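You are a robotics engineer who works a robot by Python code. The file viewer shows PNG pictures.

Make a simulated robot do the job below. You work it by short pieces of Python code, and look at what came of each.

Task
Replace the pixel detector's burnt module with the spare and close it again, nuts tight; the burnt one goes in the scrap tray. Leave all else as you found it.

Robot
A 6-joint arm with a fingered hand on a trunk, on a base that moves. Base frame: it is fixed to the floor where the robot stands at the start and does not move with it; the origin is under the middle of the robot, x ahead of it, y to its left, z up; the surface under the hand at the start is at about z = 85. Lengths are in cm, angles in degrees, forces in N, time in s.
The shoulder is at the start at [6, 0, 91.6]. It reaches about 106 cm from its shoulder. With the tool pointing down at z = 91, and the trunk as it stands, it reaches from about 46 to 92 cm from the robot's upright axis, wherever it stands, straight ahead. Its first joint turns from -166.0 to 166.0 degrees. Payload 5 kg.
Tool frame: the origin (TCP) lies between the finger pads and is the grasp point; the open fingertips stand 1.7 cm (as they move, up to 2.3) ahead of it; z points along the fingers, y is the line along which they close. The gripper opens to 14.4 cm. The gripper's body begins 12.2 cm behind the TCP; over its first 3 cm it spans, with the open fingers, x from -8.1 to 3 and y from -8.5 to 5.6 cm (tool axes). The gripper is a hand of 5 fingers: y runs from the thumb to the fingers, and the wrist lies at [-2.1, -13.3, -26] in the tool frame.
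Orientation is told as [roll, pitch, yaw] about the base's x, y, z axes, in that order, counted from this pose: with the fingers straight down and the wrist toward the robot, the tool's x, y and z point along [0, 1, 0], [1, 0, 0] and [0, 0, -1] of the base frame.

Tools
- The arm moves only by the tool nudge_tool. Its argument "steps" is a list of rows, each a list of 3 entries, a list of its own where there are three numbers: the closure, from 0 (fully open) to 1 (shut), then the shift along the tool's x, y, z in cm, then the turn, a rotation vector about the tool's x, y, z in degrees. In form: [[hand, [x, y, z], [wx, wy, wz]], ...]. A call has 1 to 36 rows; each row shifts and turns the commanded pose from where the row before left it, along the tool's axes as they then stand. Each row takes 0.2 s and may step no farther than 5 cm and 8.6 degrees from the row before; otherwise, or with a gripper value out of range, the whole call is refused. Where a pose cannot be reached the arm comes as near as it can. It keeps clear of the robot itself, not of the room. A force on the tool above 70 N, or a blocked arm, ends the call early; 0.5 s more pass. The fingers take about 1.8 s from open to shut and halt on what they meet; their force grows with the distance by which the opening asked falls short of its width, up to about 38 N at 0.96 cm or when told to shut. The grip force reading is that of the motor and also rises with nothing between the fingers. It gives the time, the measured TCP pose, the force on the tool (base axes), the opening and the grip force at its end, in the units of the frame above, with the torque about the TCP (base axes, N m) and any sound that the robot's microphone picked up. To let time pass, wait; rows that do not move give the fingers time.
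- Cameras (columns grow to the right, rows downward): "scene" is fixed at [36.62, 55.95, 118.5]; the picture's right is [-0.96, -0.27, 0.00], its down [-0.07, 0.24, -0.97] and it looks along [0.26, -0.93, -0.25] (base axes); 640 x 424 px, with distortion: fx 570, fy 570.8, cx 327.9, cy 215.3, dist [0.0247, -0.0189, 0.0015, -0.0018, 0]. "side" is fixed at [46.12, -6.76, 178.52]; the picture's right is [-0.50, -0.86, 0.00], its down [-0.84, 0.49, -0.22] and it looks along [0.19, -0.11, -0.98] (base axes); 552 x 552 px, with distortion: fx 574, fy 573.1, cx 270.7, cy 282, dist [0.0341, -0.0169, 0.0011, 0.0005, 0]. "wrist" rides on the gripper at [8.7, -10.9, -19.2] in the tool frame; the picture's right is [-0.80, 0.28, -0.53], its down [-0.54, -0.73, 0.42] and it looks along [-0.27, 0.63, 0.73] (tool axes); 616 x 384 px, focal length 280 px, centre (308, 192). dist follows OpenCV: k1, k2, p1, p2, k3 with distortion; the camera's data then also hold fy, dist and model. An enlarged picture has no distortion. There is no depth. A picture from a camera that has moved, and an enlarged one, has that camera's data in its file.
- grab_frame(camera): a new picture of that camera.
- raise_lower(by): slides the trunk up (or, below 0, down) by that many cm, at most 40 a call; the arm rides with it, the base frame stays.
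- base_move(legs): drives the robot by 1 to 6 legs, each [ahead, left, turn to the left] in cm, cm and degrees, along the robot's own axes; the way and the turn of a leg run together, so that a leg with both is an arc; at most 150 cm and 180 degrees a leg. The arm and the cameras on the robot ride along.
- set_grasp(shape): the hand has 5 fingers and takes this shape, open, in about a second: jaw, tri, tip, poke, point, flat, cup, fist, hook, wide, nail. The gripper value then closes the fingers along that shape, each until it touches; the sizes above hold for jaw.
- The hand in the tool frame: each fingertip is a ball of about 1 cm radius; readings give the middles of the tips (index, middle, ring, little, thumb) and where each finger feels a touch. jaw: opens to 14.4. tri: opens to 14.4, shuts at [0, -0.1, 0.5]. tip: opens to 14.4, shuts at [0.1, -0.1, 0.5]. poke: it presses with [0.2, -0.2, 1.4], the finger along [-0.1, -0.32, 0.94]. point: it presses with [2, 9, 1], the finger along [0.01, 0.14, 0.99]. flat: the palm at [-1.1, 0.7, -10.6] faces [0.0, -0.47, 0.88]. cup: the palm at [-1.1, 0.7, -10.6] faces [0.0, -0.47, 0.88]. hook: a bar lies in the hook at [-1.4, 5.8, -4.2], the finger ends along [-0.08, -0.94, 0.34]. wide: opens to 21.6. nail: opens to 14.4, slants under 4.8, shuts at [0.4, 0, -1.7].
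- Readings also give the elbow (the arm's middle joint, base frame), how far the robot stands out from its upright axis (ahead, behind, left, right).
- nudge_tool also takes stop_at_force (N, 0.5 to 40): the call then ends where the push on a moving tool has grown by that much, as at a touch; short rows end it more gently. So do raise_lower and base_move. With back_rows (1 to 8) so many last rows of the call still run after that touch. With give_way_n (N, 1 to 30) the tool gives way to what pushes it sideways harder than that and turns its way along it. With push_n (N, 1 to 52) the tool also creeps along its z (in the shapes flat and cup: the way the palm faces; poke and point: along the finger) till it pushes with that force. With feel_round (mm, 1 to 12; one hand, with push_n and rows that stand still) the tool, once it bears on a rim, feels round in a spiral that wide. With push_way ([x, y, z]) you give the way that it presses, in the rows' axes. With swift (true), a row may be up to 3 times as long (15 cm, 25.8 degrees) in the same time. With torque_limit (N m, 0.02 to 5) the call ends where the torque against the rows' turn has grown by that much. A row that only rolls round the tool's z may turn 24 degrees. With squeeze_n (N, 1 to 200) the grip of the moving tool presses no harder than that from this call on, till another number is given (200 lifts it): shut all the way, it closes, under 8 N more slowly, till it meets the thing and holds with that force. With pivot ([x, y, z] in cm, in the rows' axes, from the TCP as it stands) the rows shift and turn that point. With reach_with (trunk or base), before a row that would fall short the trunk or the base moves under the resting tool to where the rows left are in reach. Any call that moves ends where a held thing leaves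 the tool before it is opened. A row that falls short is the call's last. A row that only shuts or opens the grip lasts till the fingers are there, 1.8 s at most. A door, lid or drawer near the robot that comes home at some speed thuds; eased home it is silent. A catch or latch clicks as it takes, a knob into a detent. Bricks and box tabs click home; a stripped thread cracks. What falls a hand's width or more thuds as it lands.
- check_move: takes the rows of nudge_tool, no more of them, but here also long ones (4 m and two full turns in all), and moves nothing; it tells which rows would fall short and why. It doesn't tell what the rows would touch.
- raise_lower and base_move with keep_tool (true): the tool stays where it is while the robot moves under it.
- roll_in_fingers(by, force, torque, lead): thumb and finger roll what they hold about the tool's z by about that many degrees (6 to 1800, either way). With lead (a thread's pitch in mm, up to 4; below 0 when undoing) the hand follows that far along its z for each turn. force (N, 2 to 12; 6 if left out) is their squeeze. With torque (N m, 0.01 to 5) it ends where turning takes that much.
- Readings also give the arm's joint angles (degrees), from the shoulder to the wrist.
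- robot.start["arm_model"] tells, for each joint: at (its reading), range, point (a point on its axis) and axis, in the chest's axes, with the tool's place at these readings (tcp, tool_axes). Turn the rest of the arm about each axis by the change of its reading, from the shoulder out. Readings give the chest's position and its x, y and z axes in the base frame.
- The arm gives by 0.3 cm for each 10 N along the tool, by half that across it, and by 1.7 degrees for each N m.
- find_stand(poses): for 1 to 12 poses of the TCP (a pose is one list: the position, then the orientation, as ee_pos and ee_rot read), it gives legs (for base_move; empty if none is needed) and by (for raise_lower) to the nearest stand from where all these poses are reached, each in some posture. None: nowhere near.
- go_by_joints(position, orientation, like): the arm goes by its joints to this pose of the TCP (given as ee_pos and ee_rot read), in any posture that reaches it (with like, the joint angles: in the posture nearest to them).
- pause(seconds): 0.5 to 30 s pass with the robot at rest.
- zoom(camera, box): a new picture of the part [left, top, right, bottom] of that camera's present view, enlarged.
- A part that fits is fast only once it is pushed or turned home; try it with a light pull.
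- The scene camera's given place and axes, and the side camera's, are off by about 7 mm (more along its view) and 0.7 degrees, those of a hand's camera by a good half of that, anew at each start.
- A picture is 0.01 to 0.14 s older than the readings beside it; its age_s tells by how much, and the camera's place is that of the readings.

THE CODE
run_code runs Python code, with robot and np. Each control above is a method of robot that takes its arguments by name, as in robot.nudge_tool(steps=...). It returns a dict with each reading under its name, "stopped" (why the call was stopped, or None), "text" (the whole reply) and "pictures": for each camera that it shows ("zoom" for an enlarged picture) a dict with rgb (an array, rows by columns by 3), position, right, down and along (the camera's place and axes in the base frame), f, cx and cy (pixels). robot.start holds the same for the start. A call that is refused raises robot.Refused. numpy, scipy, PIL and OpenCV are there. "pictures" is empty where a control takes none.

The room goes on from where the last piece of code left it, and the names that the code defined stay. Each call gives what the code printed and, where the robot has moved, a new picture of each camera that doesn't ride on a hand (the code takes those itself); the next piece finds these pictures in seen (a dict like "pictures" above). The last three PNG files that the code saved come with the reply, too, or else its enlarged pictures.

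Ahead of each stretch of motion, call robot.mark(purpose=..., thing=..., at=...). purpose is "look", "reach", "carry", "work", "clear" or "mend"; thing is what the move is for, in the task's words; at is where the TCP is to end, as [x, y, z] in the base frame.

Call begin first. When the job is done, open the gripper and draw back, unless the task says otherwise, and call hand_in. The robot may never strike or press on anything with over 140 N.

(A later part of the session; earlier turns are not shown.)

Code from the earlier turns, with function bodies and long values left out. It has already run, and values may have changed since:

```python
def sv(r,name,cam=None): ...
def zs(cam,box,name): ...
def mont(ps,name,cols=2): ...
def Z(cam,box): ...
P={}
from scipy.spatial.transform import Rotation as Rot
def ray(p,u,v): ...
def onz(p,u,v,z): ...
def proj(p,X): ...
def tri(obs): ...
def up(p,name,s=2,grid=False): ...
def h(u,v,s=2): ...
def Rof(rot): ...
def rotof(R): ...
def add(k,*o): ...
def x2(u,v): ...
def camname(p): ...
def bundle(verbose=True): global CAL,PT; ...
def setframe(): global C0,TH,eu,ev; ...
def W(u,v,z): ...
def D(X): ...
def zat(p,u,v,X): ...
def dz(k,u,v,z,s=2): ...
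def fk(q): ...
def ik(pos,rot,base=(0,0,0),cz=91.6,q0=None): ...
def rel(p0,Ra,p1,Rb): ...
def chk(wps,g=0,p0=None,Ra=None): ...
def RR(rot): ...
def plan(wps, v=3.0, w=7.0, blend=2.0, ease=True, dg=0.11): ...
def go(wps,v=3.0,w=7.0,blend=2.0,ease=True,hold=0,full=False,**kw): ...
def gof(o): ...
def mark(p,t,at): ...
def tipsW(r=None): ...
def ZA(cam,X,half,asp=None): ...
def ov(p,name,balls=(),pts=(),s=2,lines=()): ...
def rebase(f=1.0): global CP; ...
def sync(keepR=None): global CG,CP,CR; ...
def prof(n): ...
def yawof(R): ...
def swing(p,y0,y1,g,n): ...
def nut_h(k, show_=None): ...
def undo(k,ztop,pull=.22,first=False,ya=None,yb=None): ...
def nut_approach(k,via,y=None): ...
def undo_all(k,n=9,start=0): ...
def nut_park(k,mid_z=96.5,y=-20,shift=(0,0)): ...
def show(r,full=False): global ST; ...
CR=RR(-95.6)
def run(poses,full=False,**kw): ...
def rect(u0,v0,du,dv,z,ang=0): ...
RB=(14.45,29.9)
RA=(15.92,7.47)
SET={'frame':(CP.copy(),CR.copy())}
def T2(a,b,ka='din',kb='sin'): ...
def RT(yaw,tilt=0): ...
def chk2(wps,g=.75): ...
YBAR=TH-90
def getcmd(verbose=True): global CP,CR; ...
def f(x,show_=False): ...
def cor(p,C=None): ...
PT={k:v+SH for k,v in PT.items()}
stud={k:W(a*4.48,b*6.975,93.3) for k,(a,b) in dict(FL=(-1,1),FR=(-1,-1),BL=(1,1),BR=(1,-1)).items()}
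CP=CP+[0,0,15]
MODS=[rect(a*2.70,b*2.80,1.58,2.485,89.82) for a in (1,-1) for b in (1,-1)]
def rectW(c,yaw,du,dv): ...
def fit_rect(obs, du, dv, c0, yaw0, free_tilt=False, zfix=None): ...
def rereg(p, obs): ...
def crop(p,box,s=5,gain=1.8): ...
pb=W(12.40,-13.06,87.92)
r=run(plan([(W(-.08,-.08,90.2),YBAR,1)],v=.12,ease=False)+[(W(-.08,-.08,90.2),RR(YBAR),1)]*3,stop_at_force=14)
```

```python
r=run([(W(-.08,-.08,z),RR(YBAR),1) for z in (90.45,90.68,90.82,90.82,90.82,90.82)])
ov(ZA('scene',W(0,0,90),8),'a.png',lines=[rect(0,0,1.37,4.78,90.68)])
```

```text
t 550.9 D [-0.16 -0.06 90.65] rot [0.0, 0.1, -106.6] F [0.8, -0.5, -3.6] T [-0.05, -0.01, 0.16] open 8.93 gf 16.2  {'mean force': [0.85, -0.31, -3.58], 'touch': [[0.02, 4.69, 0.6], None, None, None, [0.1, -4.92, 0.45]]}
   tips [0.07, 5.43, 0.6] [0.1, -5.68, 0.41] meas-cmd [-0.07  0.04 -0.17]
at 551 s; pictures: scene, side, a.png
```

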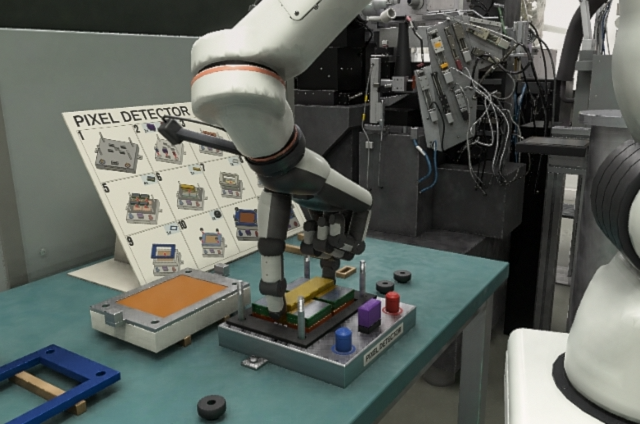

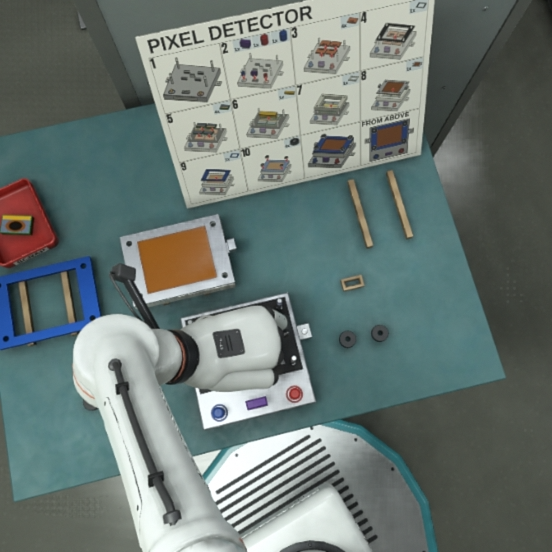

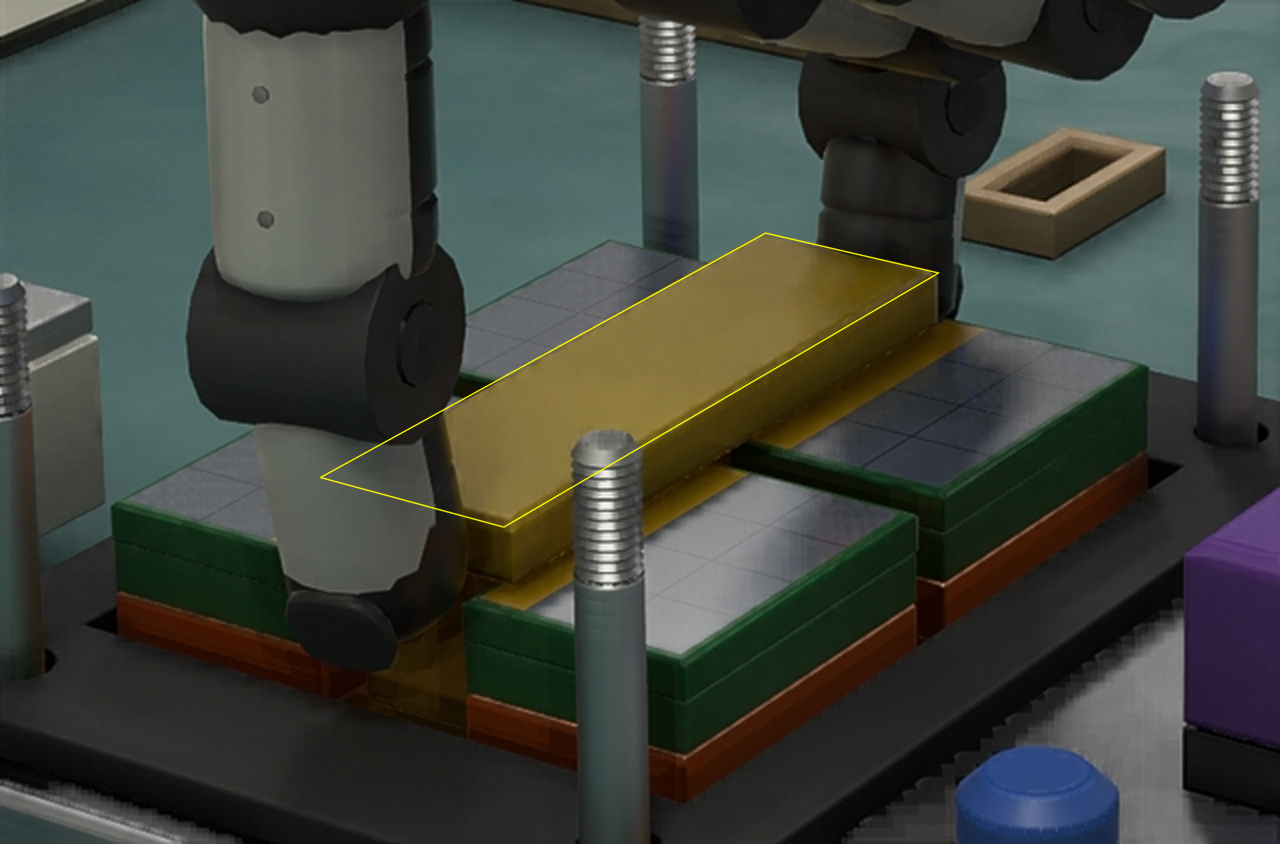

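```python
mark('clear','yellow bar',W(0,0,97))
run([(CP,CR,gof(10.9))])
pS=SET['stack'][0]
wps=[(W(-.08,-.08,93),YBAR,gof(10.9)),(W(1,.5,98),YBAR+8,gof(11.2)),(np.r_[pS[:2],96.5],TH-12,gof(13))]
print(chk2([(a,b) for a,b,_ in wps]))
go(wps,v=2.6,w=8)
mark('reach','spacer frame with window',[*pS[:2],88.85])
r=robot.base_move(legs=[[-14.8,-2,0]],keep_tool=True);show(r);getcmd();print(r['robot x, y, heading'],r['chest position'])
r=robot.raise_lower(by=-15,keep_tool=True);show(r);getcmd();print(r['chest position'],r['joint angles'])
show(robot.set_grasp(shape='tri'));CG=0.0
P['sin5']=ZA('scene',W(0,0,89.5),8.5);mont([P['sin'],P['sin5']],'a.png',cols=1)
P['s25']=ZA('scene',W(*RA,88),12);ov(P['s25'],'b.png',lines=[rect(RA[0],RA[1],5.95,8.25,89.28)])
P['w25']=ZA('wrist',W(RA[0],RA[1]+2,89),16);ov(P['w25'],'c.png',lines=[rect(RA[0],RA[1],5.95,8.25,89.28)])
```

```text
t 552.4 D [-0.15  0.02 90.91] rot [0.0, 0.2, -106.9] F [0.5, 0.3, -0.3] T [-0.03, -0.02, -0.01] open 10.99 gf 0.0  {'mean force': [0.28, -0.08, -1.1]}
   tips [0.0, 6.46, 0.66] [0.0, -6.66, 0.39] meas-cmd [-0.04  0.1   0.07]
every row is in reach
t 555.7 D [15.99  7.35 96.58] rot [-0.2, 0.0, -28.8] F [0.1, 0.2, -0.3] T [0.02, -0.03, 0.02] open 12.85 gf 0.1  {}
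   tips [-0.05, 7.45, 0.58] [-0.07, -7.63, 0.4] meas-cmd [ 0.04 -0.06  0.08]
t 559.4 D [15.98  7.4  96.54] rot [-0.1, -0.1, -28.9] F [0.1, -0.1, -0.5] T [0.0, 0.02, -0.03] open 12.85 gf 0.1  {}
   tips [-0.05, 7.45, 0.58] [-0.07, -7.63, 0.4] meas-cmd [ 0.01 -0.05 -0.01]
   cmd fix [-0.04 -0.04  0.  ] [-0.18  0.07 -0.1 ] n 13 rms 0.035
[-0.09, 0.29, -0.1] [-0.01, 0.19, 106.45]
t 562.1 D [15.96  7.43 96.59] rot [-0.1, -0.1, -28.9] F [1.0, 0.3, -0.8] T [-0.04, 0.0, 0.0] open 12.85 gf 0.0  {}
   tips [-0.05, 7.45, 0.58] [-0.07, -7.63, 0.4] meas-cmd [0.04 0.02 0.04]
   cmd fix [ 0.    0.01 -0.01] [ 0.08 -0.04  0.02] n 13 rms 0.037
[0.15, 0.03, 91.47] [0.7, 19.9, 0.0, 76.7, -37.4, 60.4, 20.3]
t 563.0 D [15.96  7.43 96.53] rot [-0.1, -0.1, -28.8] F [1.3, -0.5, 0.4] T [0.01, 0.02, -0.04] open 14.08 gf 0.0  {}
   tips [1.28, 7.87, 0.56] [0.03, -8.29, 0.37] meas-cmd [ 0.04  0.01 -0.01]
at 563 s; pictures: scene, side, a.png, b.png, c.png
```

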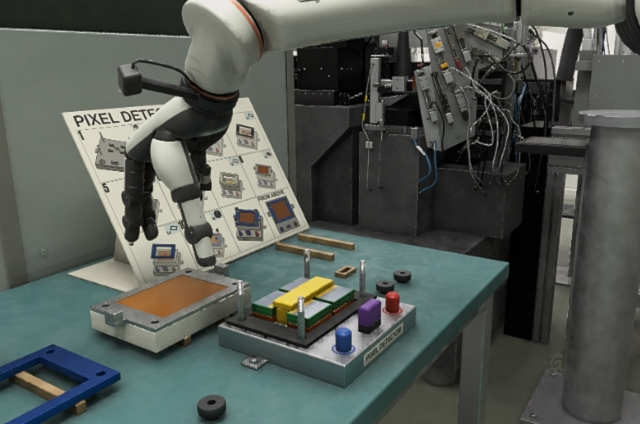

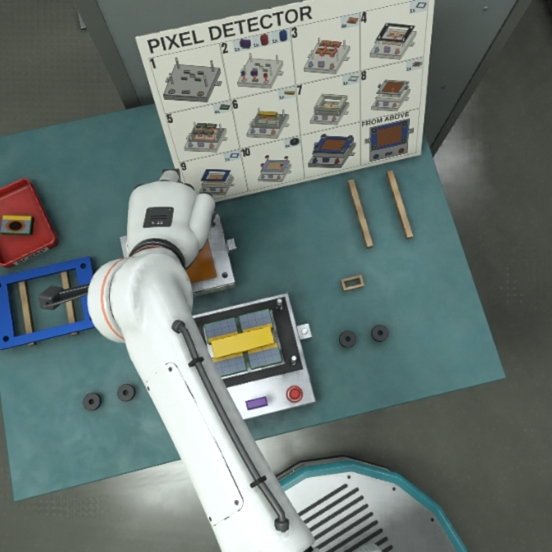

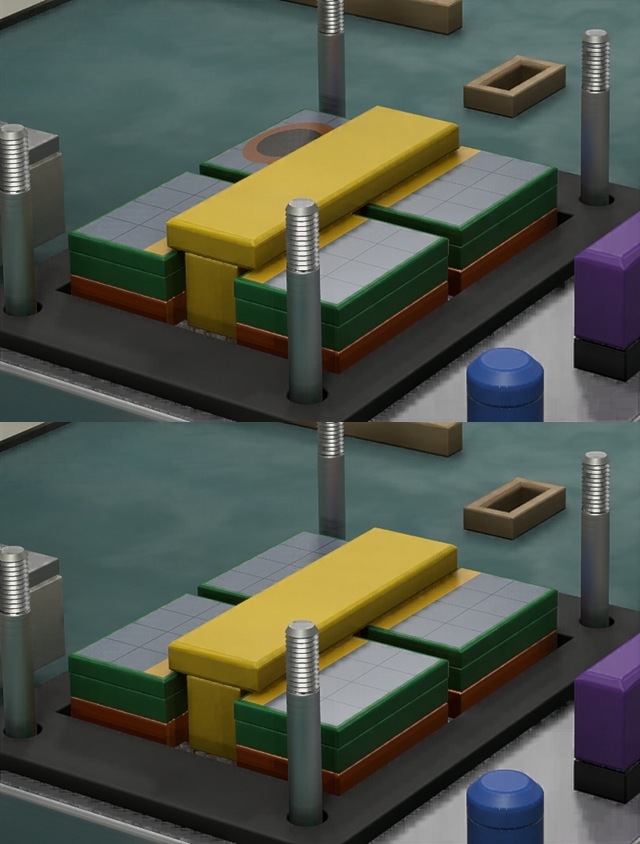

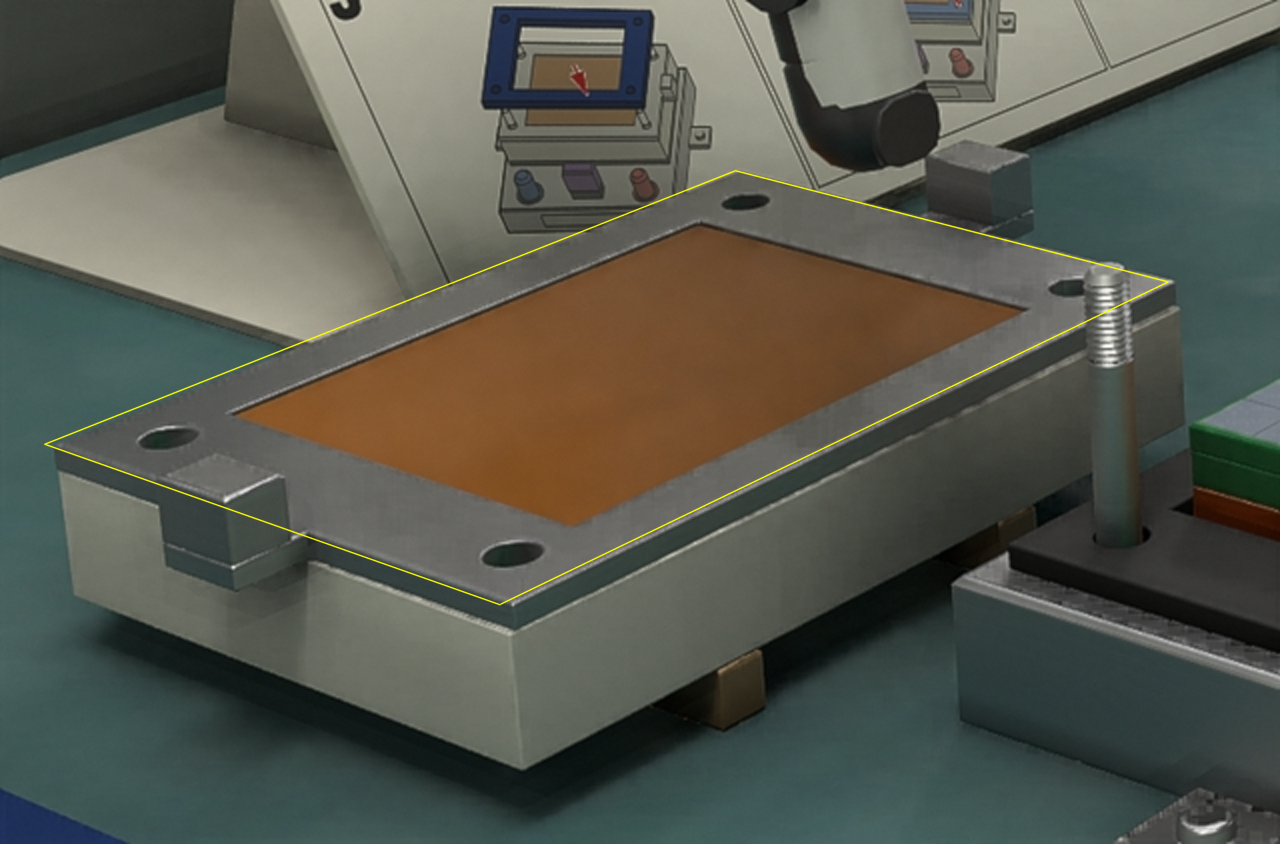

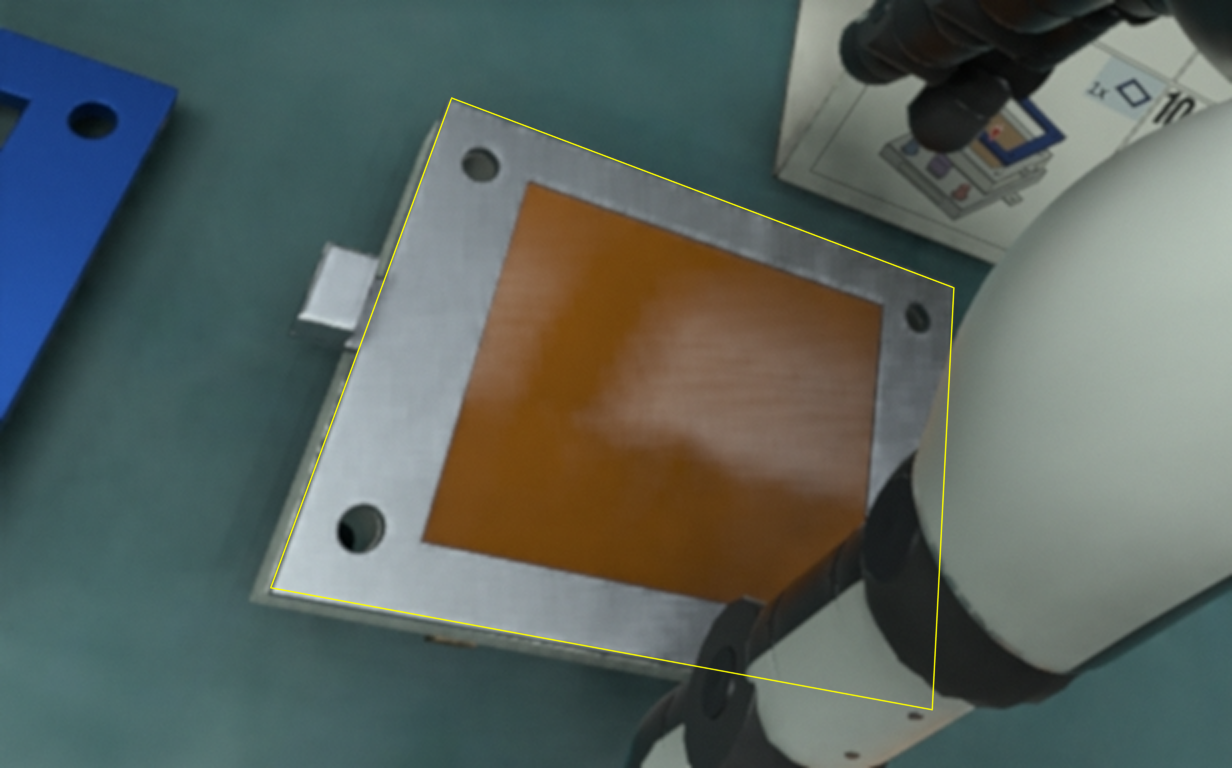

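```python
pg=np.r_[pS[:2],88.85]
go([(np.r_[pS[:2],94],TH,gof(13.0)),(np.r_[pS[:2],91.5],TH,gof(13.0))],v=1.5,w=5)
r=go([(pg,TH,gof(13.0))],v=.5,ease=False,stop_at_force=3)
assert not r['stopped']
r=run([(pg,RR(TH),gof(12.4))]+[(pg,RR(TH),1.0)]*4,squeeze_n=18)
assert r['grip_force']>14
US,VS=-0.01,-0.06
mark('carry','spacer frame with window',W(US,VS,90.95))
go([(pg+[0,0,1],TH,1)],v=.5,ease=False)
go([(np.r_[pS[:2],97.4],TH,1),(W(1.5,.6,97.6),TH,1),(W(US,VS,97.4),TH,1),(W(US,VS,96.3),TH,1)],v=2.0,blend=2,hold=2)
P['s26']=ZA('scene',W(0,0,94),11);P['w26']=ZA('wrist',W(0,3,95),16)
dz_=96.3-90.95
ov(P['s26'],'a.png',lines=[rect(0,0,5.95,8.25,91.38+dz_),rect(0,0,5.95,8.25,88.35+dz_)]);ov(P['w26'],'b.png',lines=[rect(0,0,5.95,8.25,91.38+dz_),rect(0,0,5.95,8.25,88.35+dz_)],pts=[W(-11.38,8.9,87.85),PT['blue']])
P['d26']=ZA('side',W(0,3,96),9);ov(P['d26'],'c.png',lines=[rect(0,0,5.95,8.25,91.38+dz_)],pts=[s_+[0,0,91.38+dz_-93.3] for s_ in stud.values()])
```

```text
t 565.1 D [15.93  7.55 91.48] rot [-0.3, 0.1, -16.6] F [0.0, 0.7, -0.3] T [0.0, 0.03, 0.02] open 13.32 gf 0.0  {}
   tips [1.07, 6.32, 0.82] [0.06, -7.65, 0.4] meas-cmd [ 0.04  0.15 -0.02]
t 566.8 D [15.96  7.32 88.94] rot [-0.3, 0.1, -16.6] F [0.1, 0.0, -0.8] T [0.0, 0.02, -0.01] open 13.02 gf 0.0  {}
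   tips [1.26, 7.49, 0.63] [0.06, -7.65, 0.4] meas-cmd [ 0.01 -0.08  0.09]
t 569.1 D [15.96  7.47 88.75] rot [-0.2, 0.0, -16.6] F [0.7, 1.0, -0.1] T [-0.02, -0.11, 0.01] open 12.24 gf 18.2  {'mean force': [-0.37, 0.44, 0.25], 'touch': [[1.22, 6.13, 0.15], [-1.23, 6.09, 0.55], None, None, [0.04, -5.88, 0.19]]}
   tips [1.2, 6.83, 0.61] [-0.03, -6.7, 0.63] meas-cmd [ 0.05  0.06 -0.1 ]
t 570.0 D [15.9   7.27 89.85] rot [-0.2, 0.2, -16.7] F [0.3, 0.0, -3.8] T [-0.01, 0.01, 0.01] open 12.24 gf 18.0  {'touch': [[1.19, 6.13, 0.24], [-1.16, 6.11, 0.61], None, None, [-0.01, -5.9, 0.15]]}
   tips [1.2, 6.83, 0.61] [-0.07, -6.68, 0.49] meas-cmd [-0.07 -0.11  0.  ]
t 573.8 D [-0.05 -0.09 96.39] rot [-0.2, 0.2, -16.7] F [-1.0, -0.9, -4.2] T [0.0, 0.0, -0.02] open 12.07 gf 18.3  {'mean force': [0.0, -0.08, -4.34], 'touch': [[1.19, 6.05, 0.23], [-1.35, 6.07, 0.5], None, None, [0.0, -5.92, 0.24]]}
   tips [1.2, 6.83, 0.61] [-0.07, -6.68, 0.49] meas-cmd [-0.05 -0.01  0.09]
at 574 s; pictures: scene, side, a.png, b.png, c.png
```

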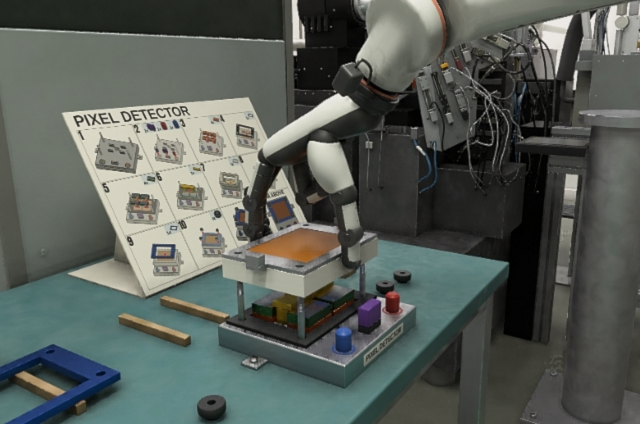

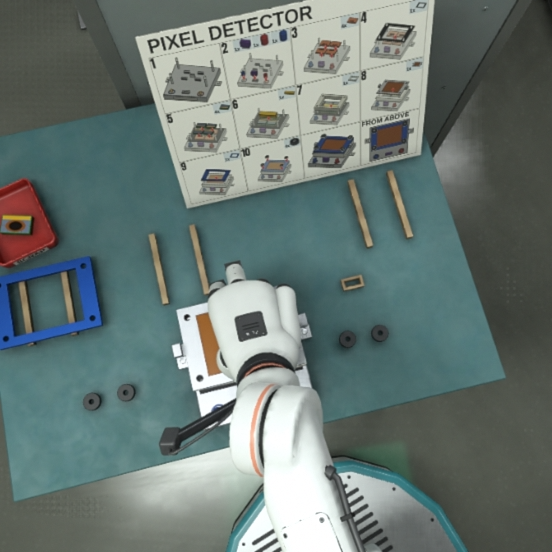

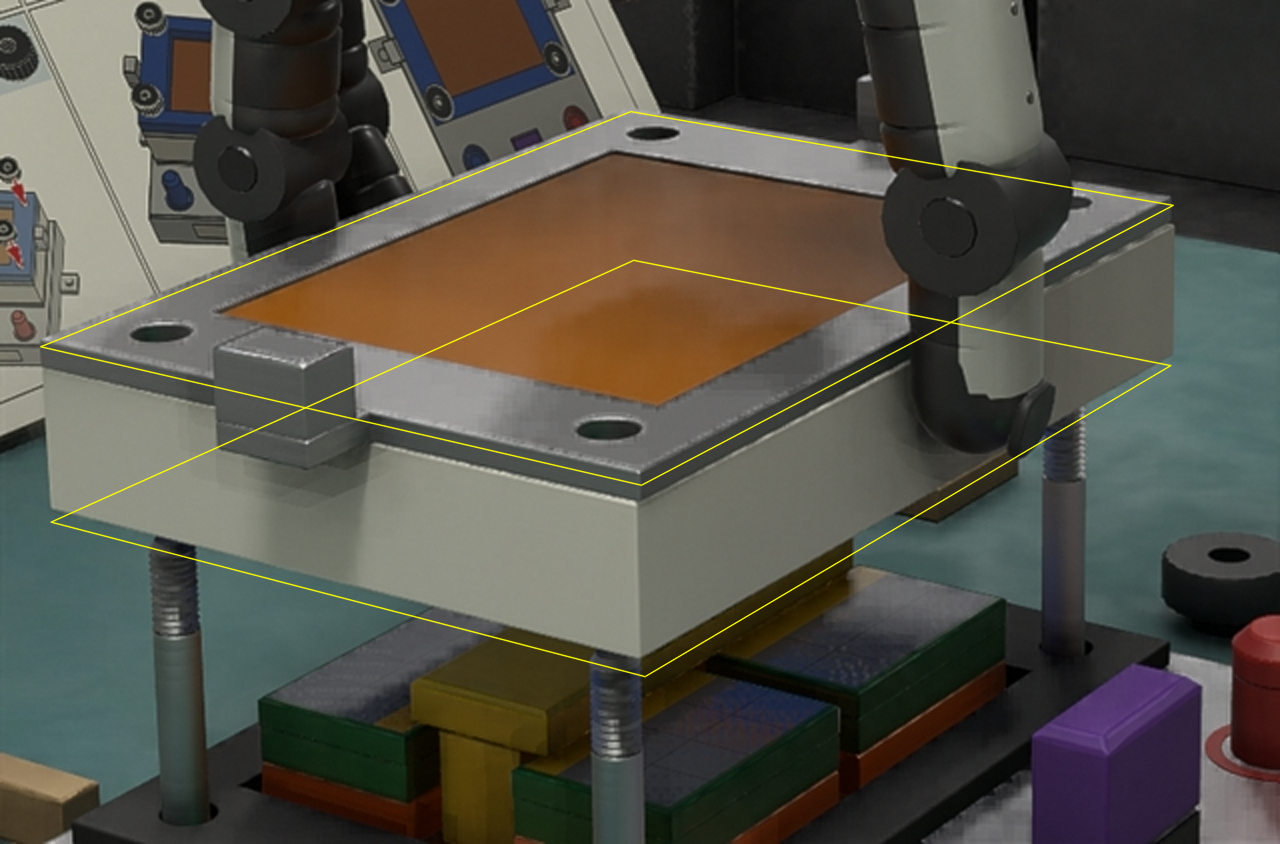

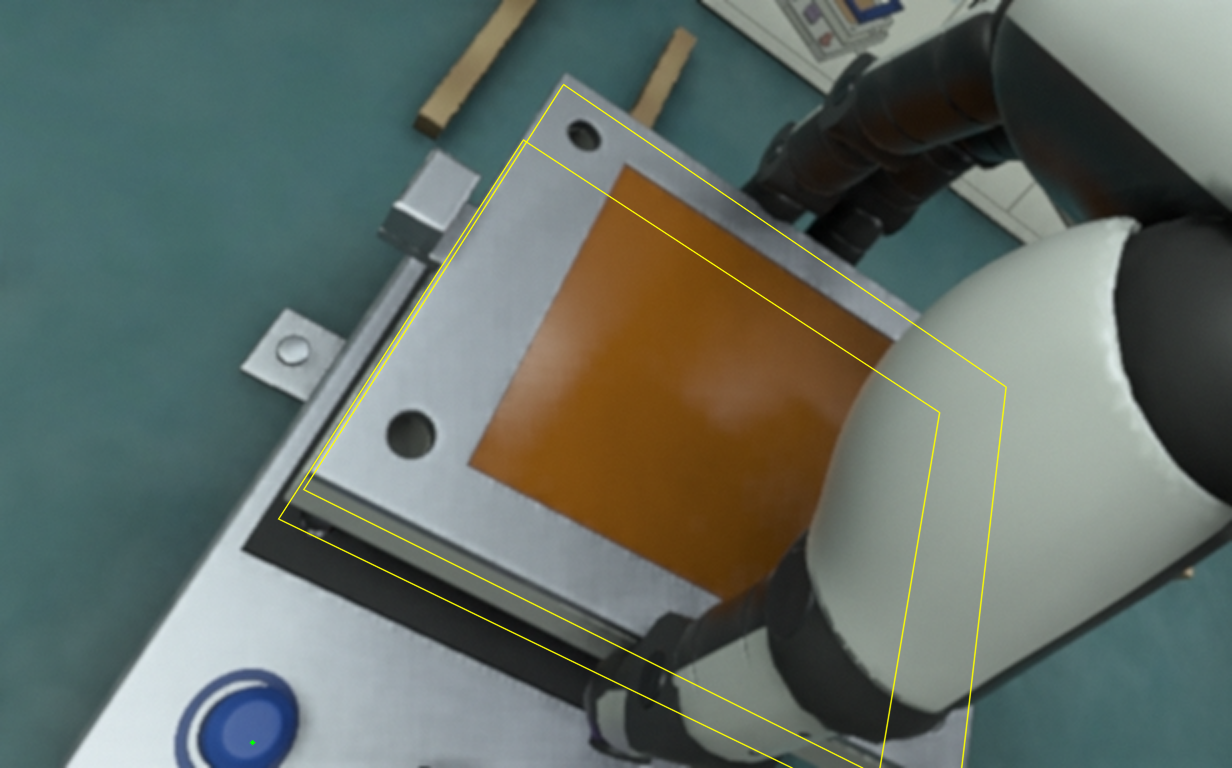

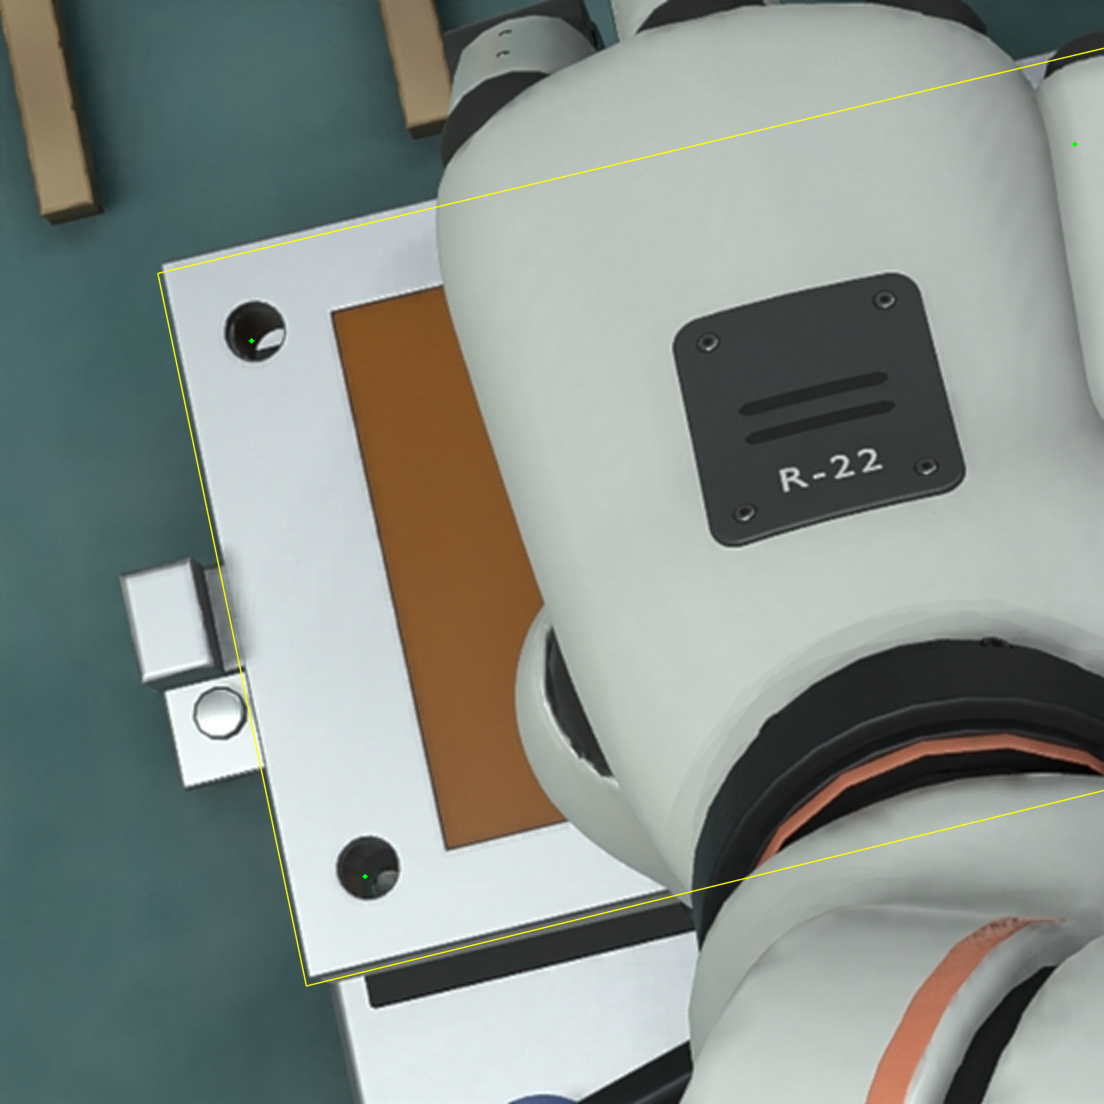

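```python
s_,d_,w_=P['s26'],P['d26'],P['w26']
hu,hv=4.48/5.95,6.975/8.25
ow=[(d_,255.5,331.5,(hu,hv,0)),(d_,368.5,868,(-hu,hv,0)),(d_,162,264,(1,1,0)),(d_,309,975,(-1,1,0)),
    (s_,162,331,(hu,hv,0)),(s_,608,428,(-hu,hv,0)),(s_,653,132,(hu,-hv,0)),(s_,639,470,(-1,1,0)),(s_,1170,197,(-1,-1,0))]
x,e=fit_rect(ow,5.95,8.25,W(0,0,96.8),TH,free_tilt=True);print('window',D(x[:3]),x[3]-TH,x[4:],e)
os_=[(s_,640,657,(-1,1,-3.03)),(s_,50,508,(1,1,-3.03)),(s_,1173,355,(-1,-1,-3.03)),(s_,638,502,(-1,1,-.48)),(s_,1174,225,(-1,-1,-.48)),(s_,42,366,(1,1,-.48)),(d_,310,985,(-1,1,-.48))]
x2,e=fit_rect(os_[:6]+[],5.95,8.25,x[:3],TH,free_tilt=True,zfix=x[2]);print('spacer',D(x2[:3]),x2[3]-TH,x2[4:],e)
print(D(CP),rotof(CR))
```

```text
window [ 0.11 -0.11 96.84] -0.014473082893751155 [0.2 0.3] 0.025463100003794138
spacer [ 0.1  -0.16 96.84] -0.4416154352503554 [0.24 0.39] 0.05182696493638942
[-0.01 -0.1  96.28] [  0.04   0.   -16.78]
at 574 s; pictures: none, as the robot has not moved
```

```python
def adj(R,du_=0,dv_=0,dyaw=0): return Rot.from_rotvec(np.radians(du_)*np.r_[eu,0]+np.radians(dv_)*np.r_[ev,0]+np.radians(dyaw)*np.array([0,0,1.])).as_matrix()@R
RSt=adj(RR(TH),-.15,-.25,0.05); US,VS=-0.09,0.0
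r=go([(W(US,VS,96.05),RSt,1),(W(US,VS,95.2),RSt,1)],v=.25,ease=False,blend=.05,stop_at_force=4)
if not r['stopped']:
    r=go([(W(US,VS,91.3),RSt,1)],v=.5,ease=False,stop_at_force=5)
if not r['stopped']:
    r=go([(W(US,VS,90.55),RSt,1)],v=.2,ease=False,hold=2,stop_at_force=8)
ov(ZA('scene',W(0,0,91.5),11),'a.png',lines=[rect(0,0,5.95,8.25,91.38)])
```

```text
t 575.1 D [-0.21 -0.02 95.32] rot [-0.2, 0.2, -16.6] F [0.5, 0.6, -4.5] T [0.02, 0.01, 0.02] open 12.05 gf 18.6  {'touch': [[1.23, 6.08, 0.21], [-1.24, 6.08, 0.49], None, None, [0.02, -5.88, 0.23]]}
   tips [1.2, 6.83, 0.61] [-0.07, -6.68, 0.49] meas-cmd [-0.12  0.01  0.12]
t 577.1 D [-0.21  0.03 91.29] rot [-0.3, -0.5, -16.7] F [-0.7, 0.4, -4.6] T [0.0, 0.03, 0.01] open 12.07 gf 18.3  {'touch': [[1.32, 6.07, 0.22], [-1.29, 6.12, 0.43], None, None, [-0.01, -5.8, 0.23]]}
   tips [1.2, 6.83, 0.61] [-0.07, -6.68, 0.49] meas-cmd [-0.11  0.06 -0.01]
t 578.5 D [-0.08 -0.   90.9 ] rot [-0.3, -0.2, -16.6] F [-1.1, -0.2, 1.4] T [0.08, 0.15, 0.0] open 12.19 gf 18.3  {'mean force': [-1.23, -0.42, 1.9], 'touch': [[1.28, 6.09, 0.2], [-1.28, 6.17, 0.5], None, None, [-0.04, -5.96, 0.11]]}
   tips [1.2, 6.83, 0.61] [-0.12, -6.76, 0.55] meas-cmd [ 0.   -0.01  0.35]
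at 579 s; pictures: scene, side, a.png
```

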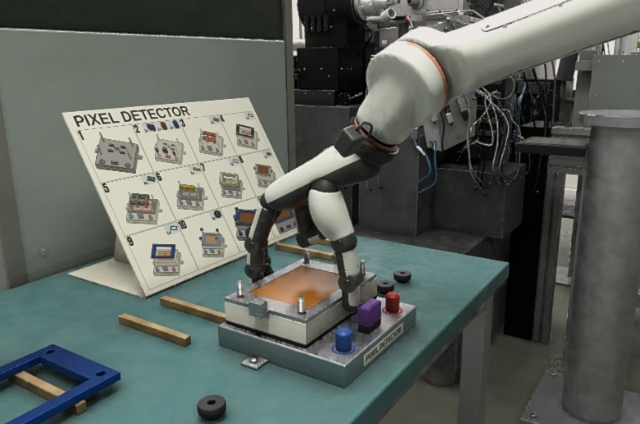

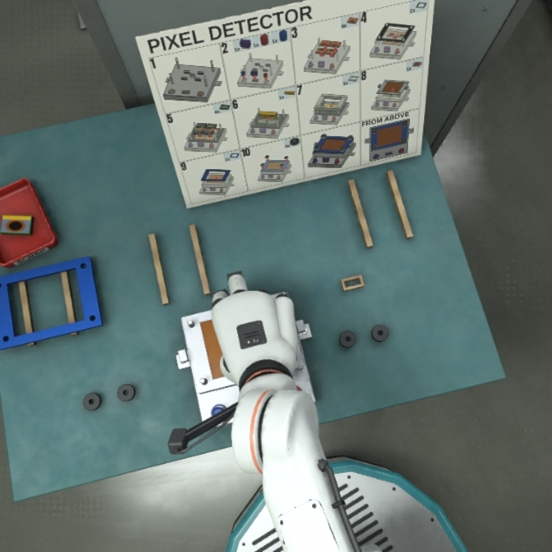

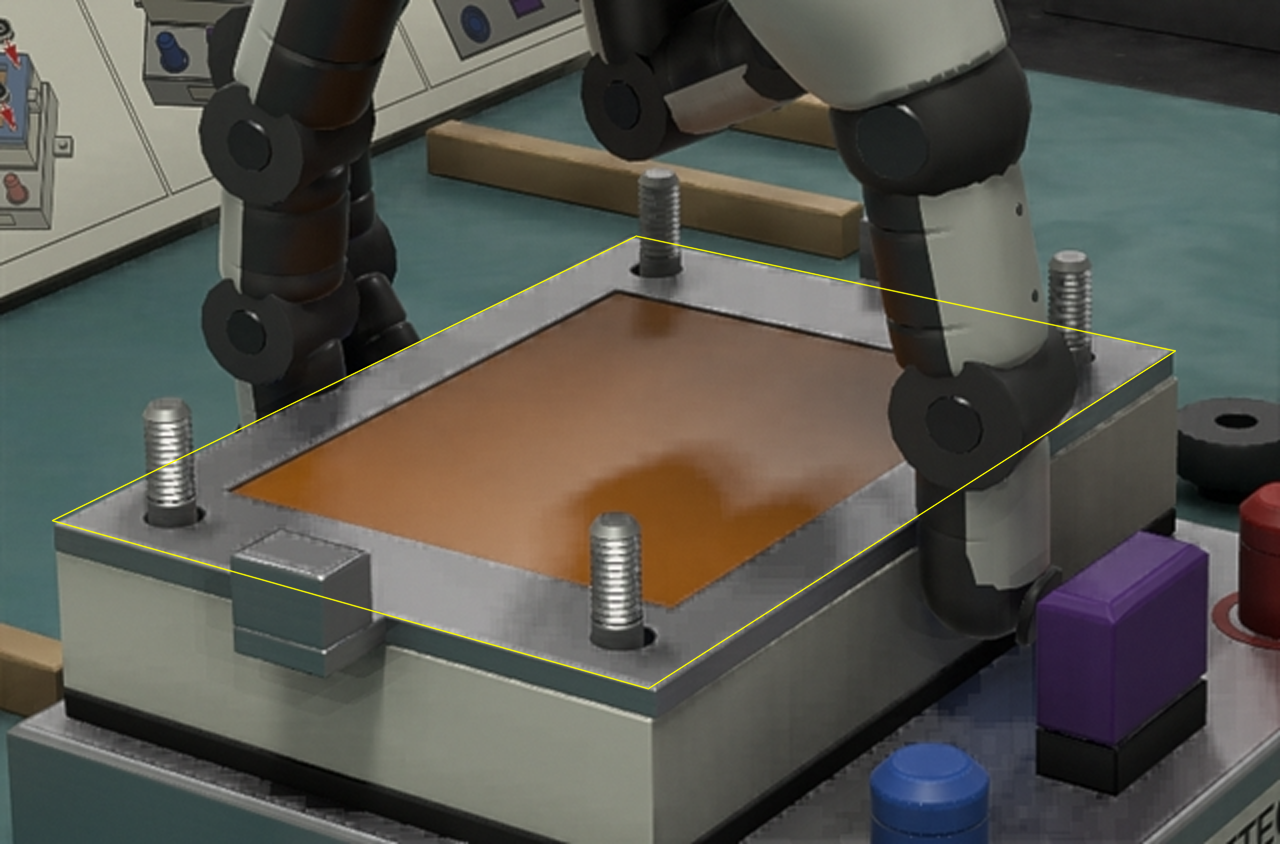

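```python
mark('clear','spacer frame with window',W(0.08,0,96))
run([(W(-.02,0,90.8),RR(TH),gof(12.3)),(W(.08,0,90.85),RR(TH),gof(12.6)),(W(.08,0,90.85),RR(TH),gof(12.6)),(W(.08,0,90.85),RR(TH),gof(12.6))])
r=go([(W(.08,0,93),TH,gof(12.6))],v=.8,ease=False)
pF=SET['frame'][0]
mark('reach','blue clamp frame',[*pF[:2],87.5])
go([(W(.3,.5,97),TH,gof(12.7)),(W(11,24,96),TH,gof(12.7)),(np.r_[pF[:2],93],TH,gof(12.7)),(np.r_[pF[:2],89.6],TH,gof(12.7))],v=3,blend=2.5,hold=1)
P['w27']=ZA('wrist',W(RB[0],RB[1]+2,87),15);ov(P['w27'],'b.png',tipsW()[[0,1,4]],lines=[rect(RB[0]-.05,RB[1]-.1,5.95,8.25,87.07)])
ov(ZA('scene',W(0,0,91.5),11),'a.png',lines=[rect(0,0,5.95,8.25,91.38)])
ov(ZA('side',W(0,0,91.4),11),'c.png',lines=[rect(0,0,5.95,8.25,91.38)])
print(D(pF))
```

```text
t 579.7 D [-0.03 -0.08 90.93] rot [0.2, 0.1, -16.7] F [-2.0, -0.3, 0.5] T [0.01, 0.06, 0.0] open 12.67 gf 0.1  {'mean force': [-0.85, 0.17, 0.18], 'touch': [None, None, None, None, [-0.02, -6.07, -0.07]]}
   tips [1.32, 6.98, 0.67] [-0.08, -7.11, 0.58] meas-cmd [-0.13 -0.05  0.08]
t 580.7 D [ 0.16  0.12 93.01] rot [0.2, 0.1, -16.6] F [-0.3, 0.0, -0.3] T [0.0, -0.02, 0.01] open 12.71 gf 0.1  {}
   tips [1.2, 7.1, 0.56] [-0.09, -6.99, 0.55] meas-cmd [0.11 0.09 0.01]
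t 584.6 D [14.56 29.72 89.7 ] rot [-0.1, 0.1, -16.8] F [-0.4, -0.8, 0.7] T [-0.01, -0.01, 0.06] open 12.5 gf 0.0  {}
   tips [1.26, 7.32, 0.55] [0.02, -7.51, 0.42] meas-cmd [ 0.06 -0.07  0.1 ]
[14.48 29.77 87.56]
at 585 s; pictures: scene, side, b.png, a.png, c.png
```

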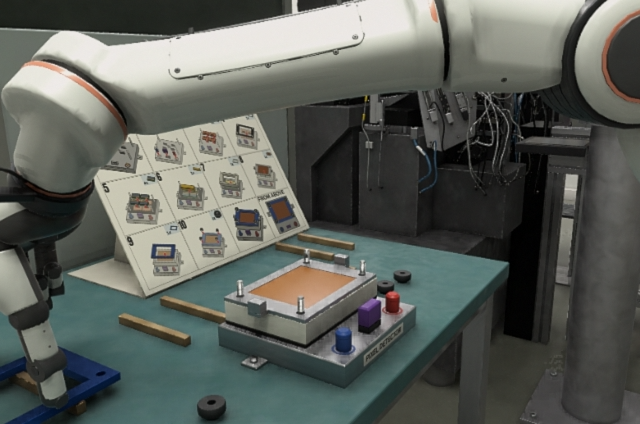

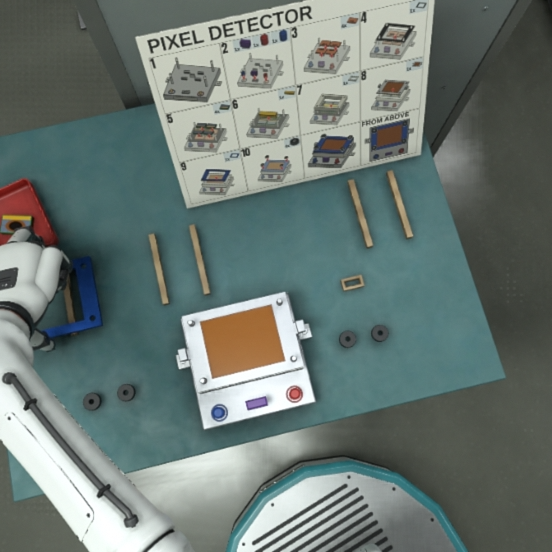

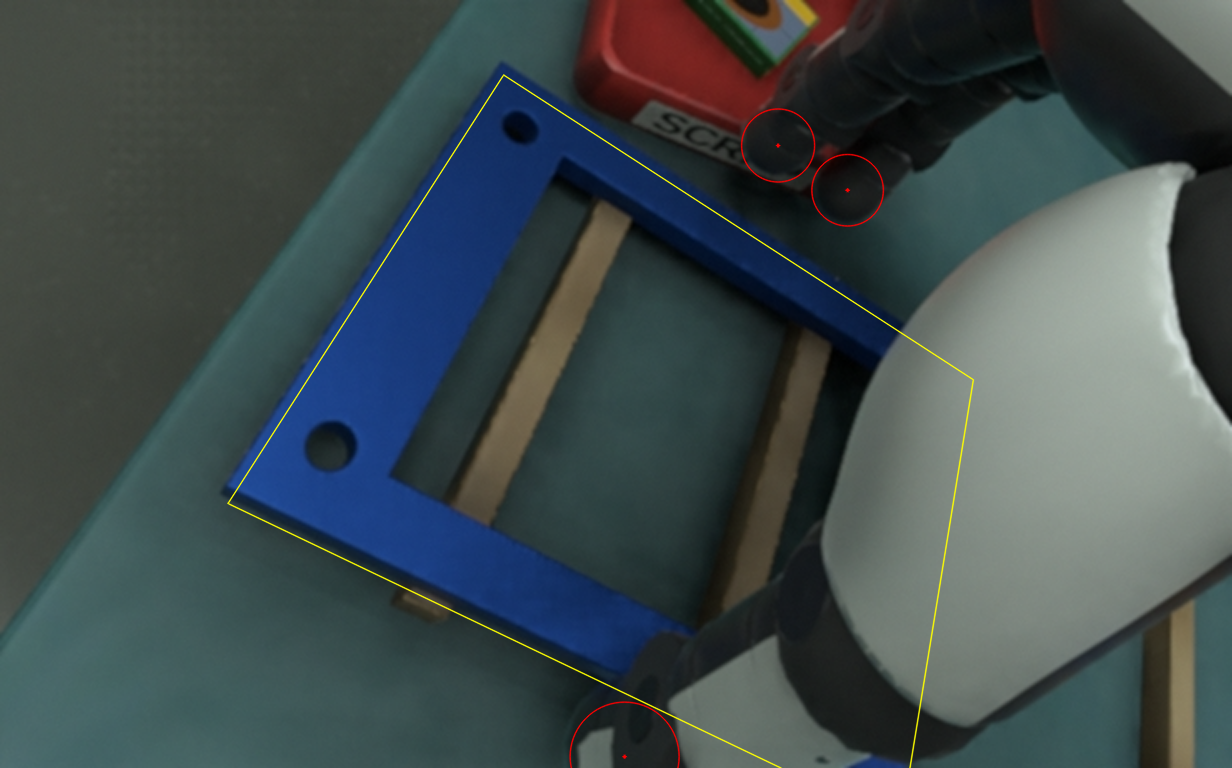

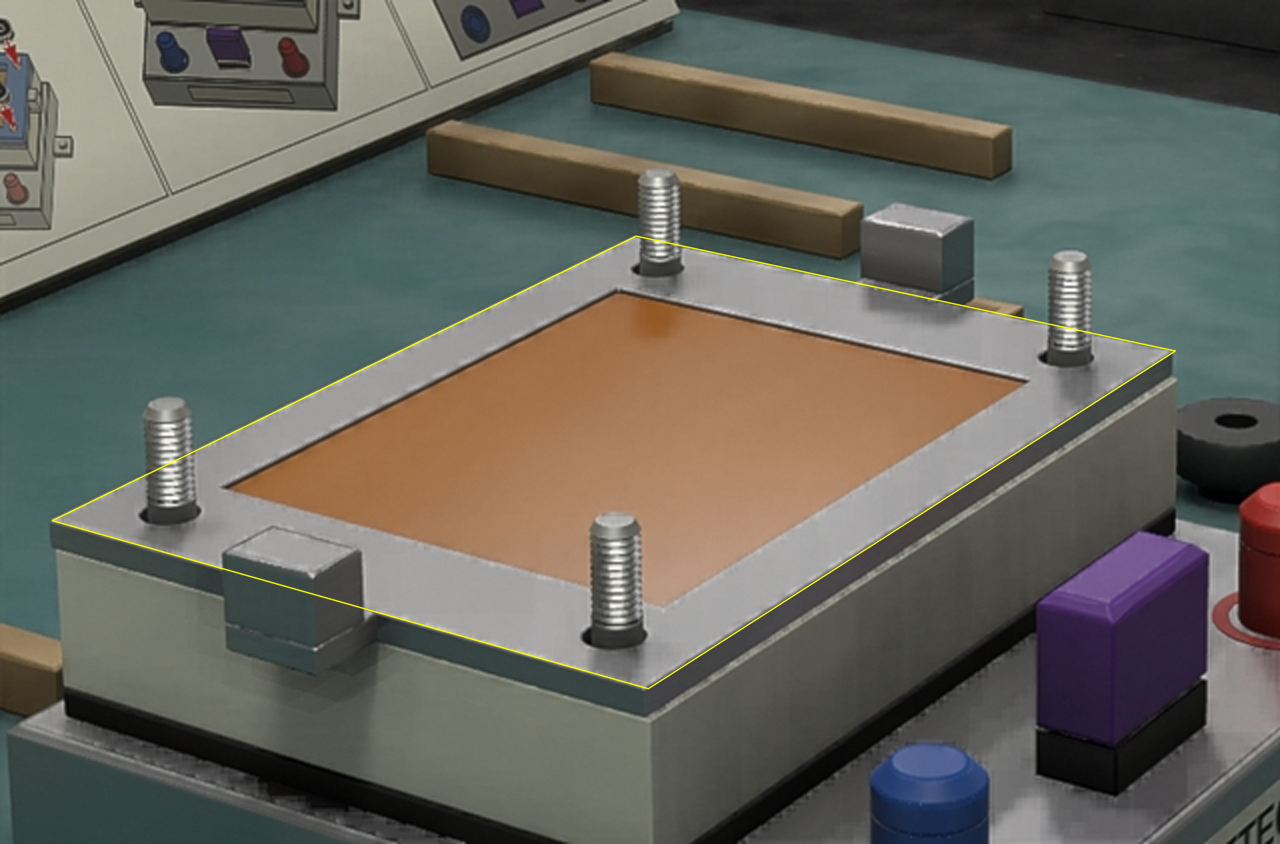

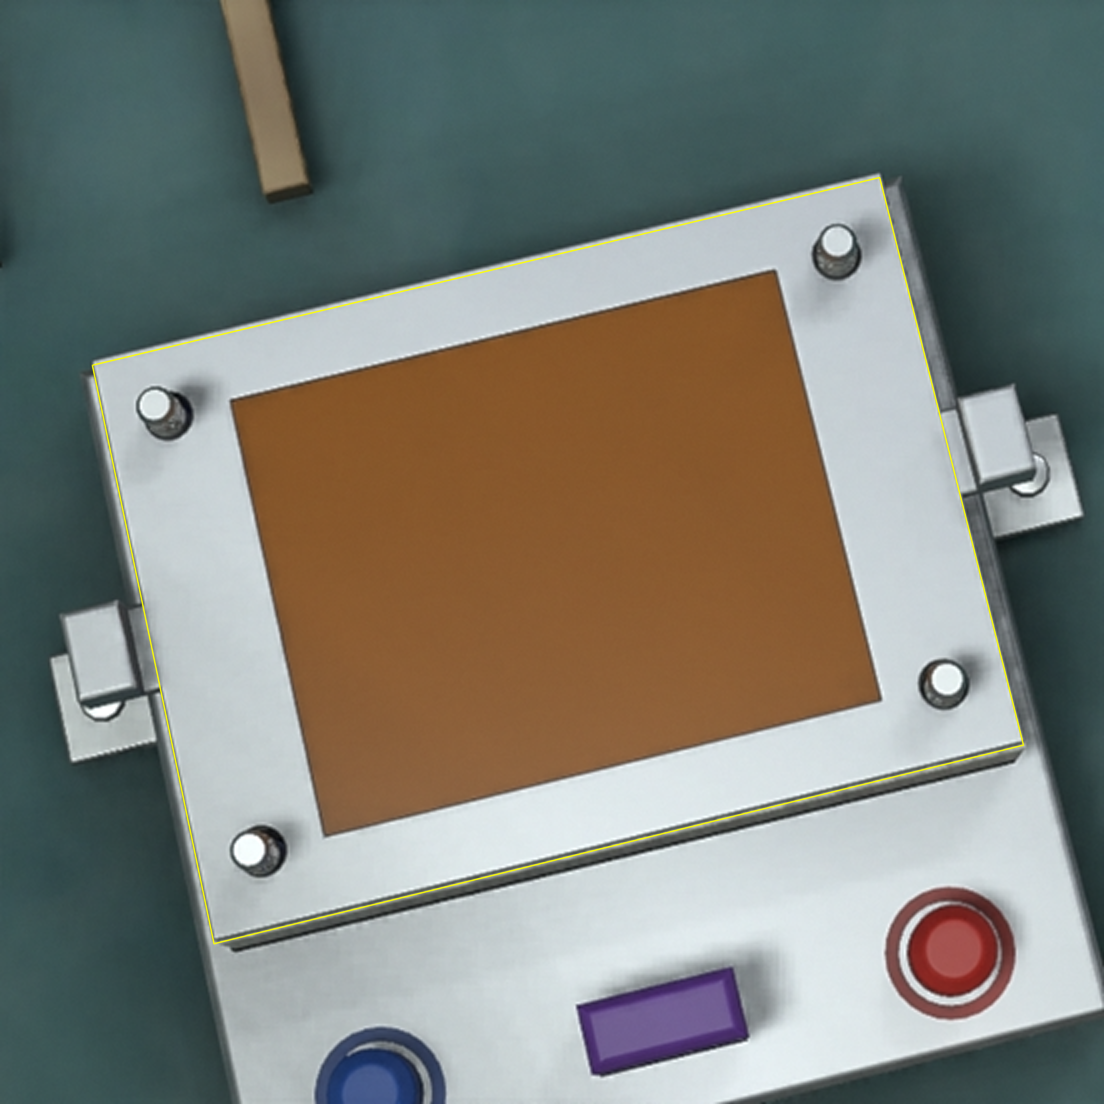

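```python
pg=W(14.52,29.88,87.42)
r=go([(pg+[0,0,1.6],TH,gof(12.7)),(pg,TH,gof(12.7))],v=.55,ease=False,blend=.1,stop_at_force=3)
assert not r['stopped']
r=run([(pg,RR(TH),gof(12.3))]+[(pg,RR(TH),1.0)]*4,squeeze_n=14)
assert r['grip_force']>11
mark('carry','blue clamp frame',W(0,0,92.55))
go([(pg+[0,0,.8],TH,1)],v=.4,ease=False)
go([(pg+[0,0,5],TH,1),(W(9,20,96.3),TH,1),(W(0,1.5,96.5),TH,1),(W(-.02,0,96),TH,1),(W(-.02,0,94.9),TH,1)],v=2.5,blend=2.5,hold=2)
zt_=94.9-87.42+87.07
P['s28']=ZA('scene',W(0,0,93.5),11);P['d28']=ZA('side',W(0,3,94.5),9)
ov(P['s28'],'a.png',lines=[rect(0,0,5.95,8.25,zt_)]);ov(P['d28'],'c.png',lines=[rect(0,0,5.95,8.25,zt_)],pts=[s_+[0,0,zt_-93.3] for s_ in stud.values()])
```

```text
t 585.9 D [14.63 29.8  87.41] rot [0.0, -0.1, -16.8] F [0.5, 0.1, 0.2] T [-0.01, -0.02, 0.0] open 12.5 gf 0.2  {}
   tips [1.26, 7.32, 0.55] [0.02, -7.51, 0.42] meas-cmd [ 0.08 -0.1  -0.01]
t 587.6 D [14.62 29.81 87.46] rot [0.0, 0.1, -16.7] F [-0.8, 0.3, 0.6] T [0.04, 0.05, 0.0] open 11.89 gf 13.6  {'mean force': [-0.18, 0.25, 0.1], 'touch': [[1.16, 5.96, 0.59], [-1.38, 6.04, 0.57], None, None, [0.0, -5.94, 0.47]]}
   tips [1.2, 6.74, 0.55] [0.01, -6.79, 0.55] meas-cmd [ 0.08 -0.09  0.04]
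t 588.5 D [14.44 29.89 88.16] rot [0.0, 0.0, -16.7] F [0.0, 0.7, -0.9] T [-0.01, 0.01, -0.01] open 11.78 gf 13.3  {'touch': [[1.2, 6.0, 0.55], [-1.24, 5.92, 0.62], None, None, [0.0, -6.02, 0.44]]}
   tips [1.2, 6.74, 0.55] [0.01, -6.79, 0.55] meas-cmd [-0.07  0.04 -0.06]
t 592.7 D [ 0.03  0.14 95.  ] rot [0.0, 0.1, -16.8] F [0.1, 0.0, -2.1] T [0.02, 0.02, 0.01] open 11.59 gf 14.0  {'mean force': [0.15, 0.04, -2.57], 'touch': [[1.24, 6.04, 0.66], [-1.32, 6.02, 0.64], None, None, [0.13, -5.99, 0.28]]}
   tips [1.2, 6.74, 0.55] [0.1, -6.84, 0.42] meas-cmd [0.09 0.11 0.1 ]
at 593 s; pictures: scene, side, a.png, c.png
```

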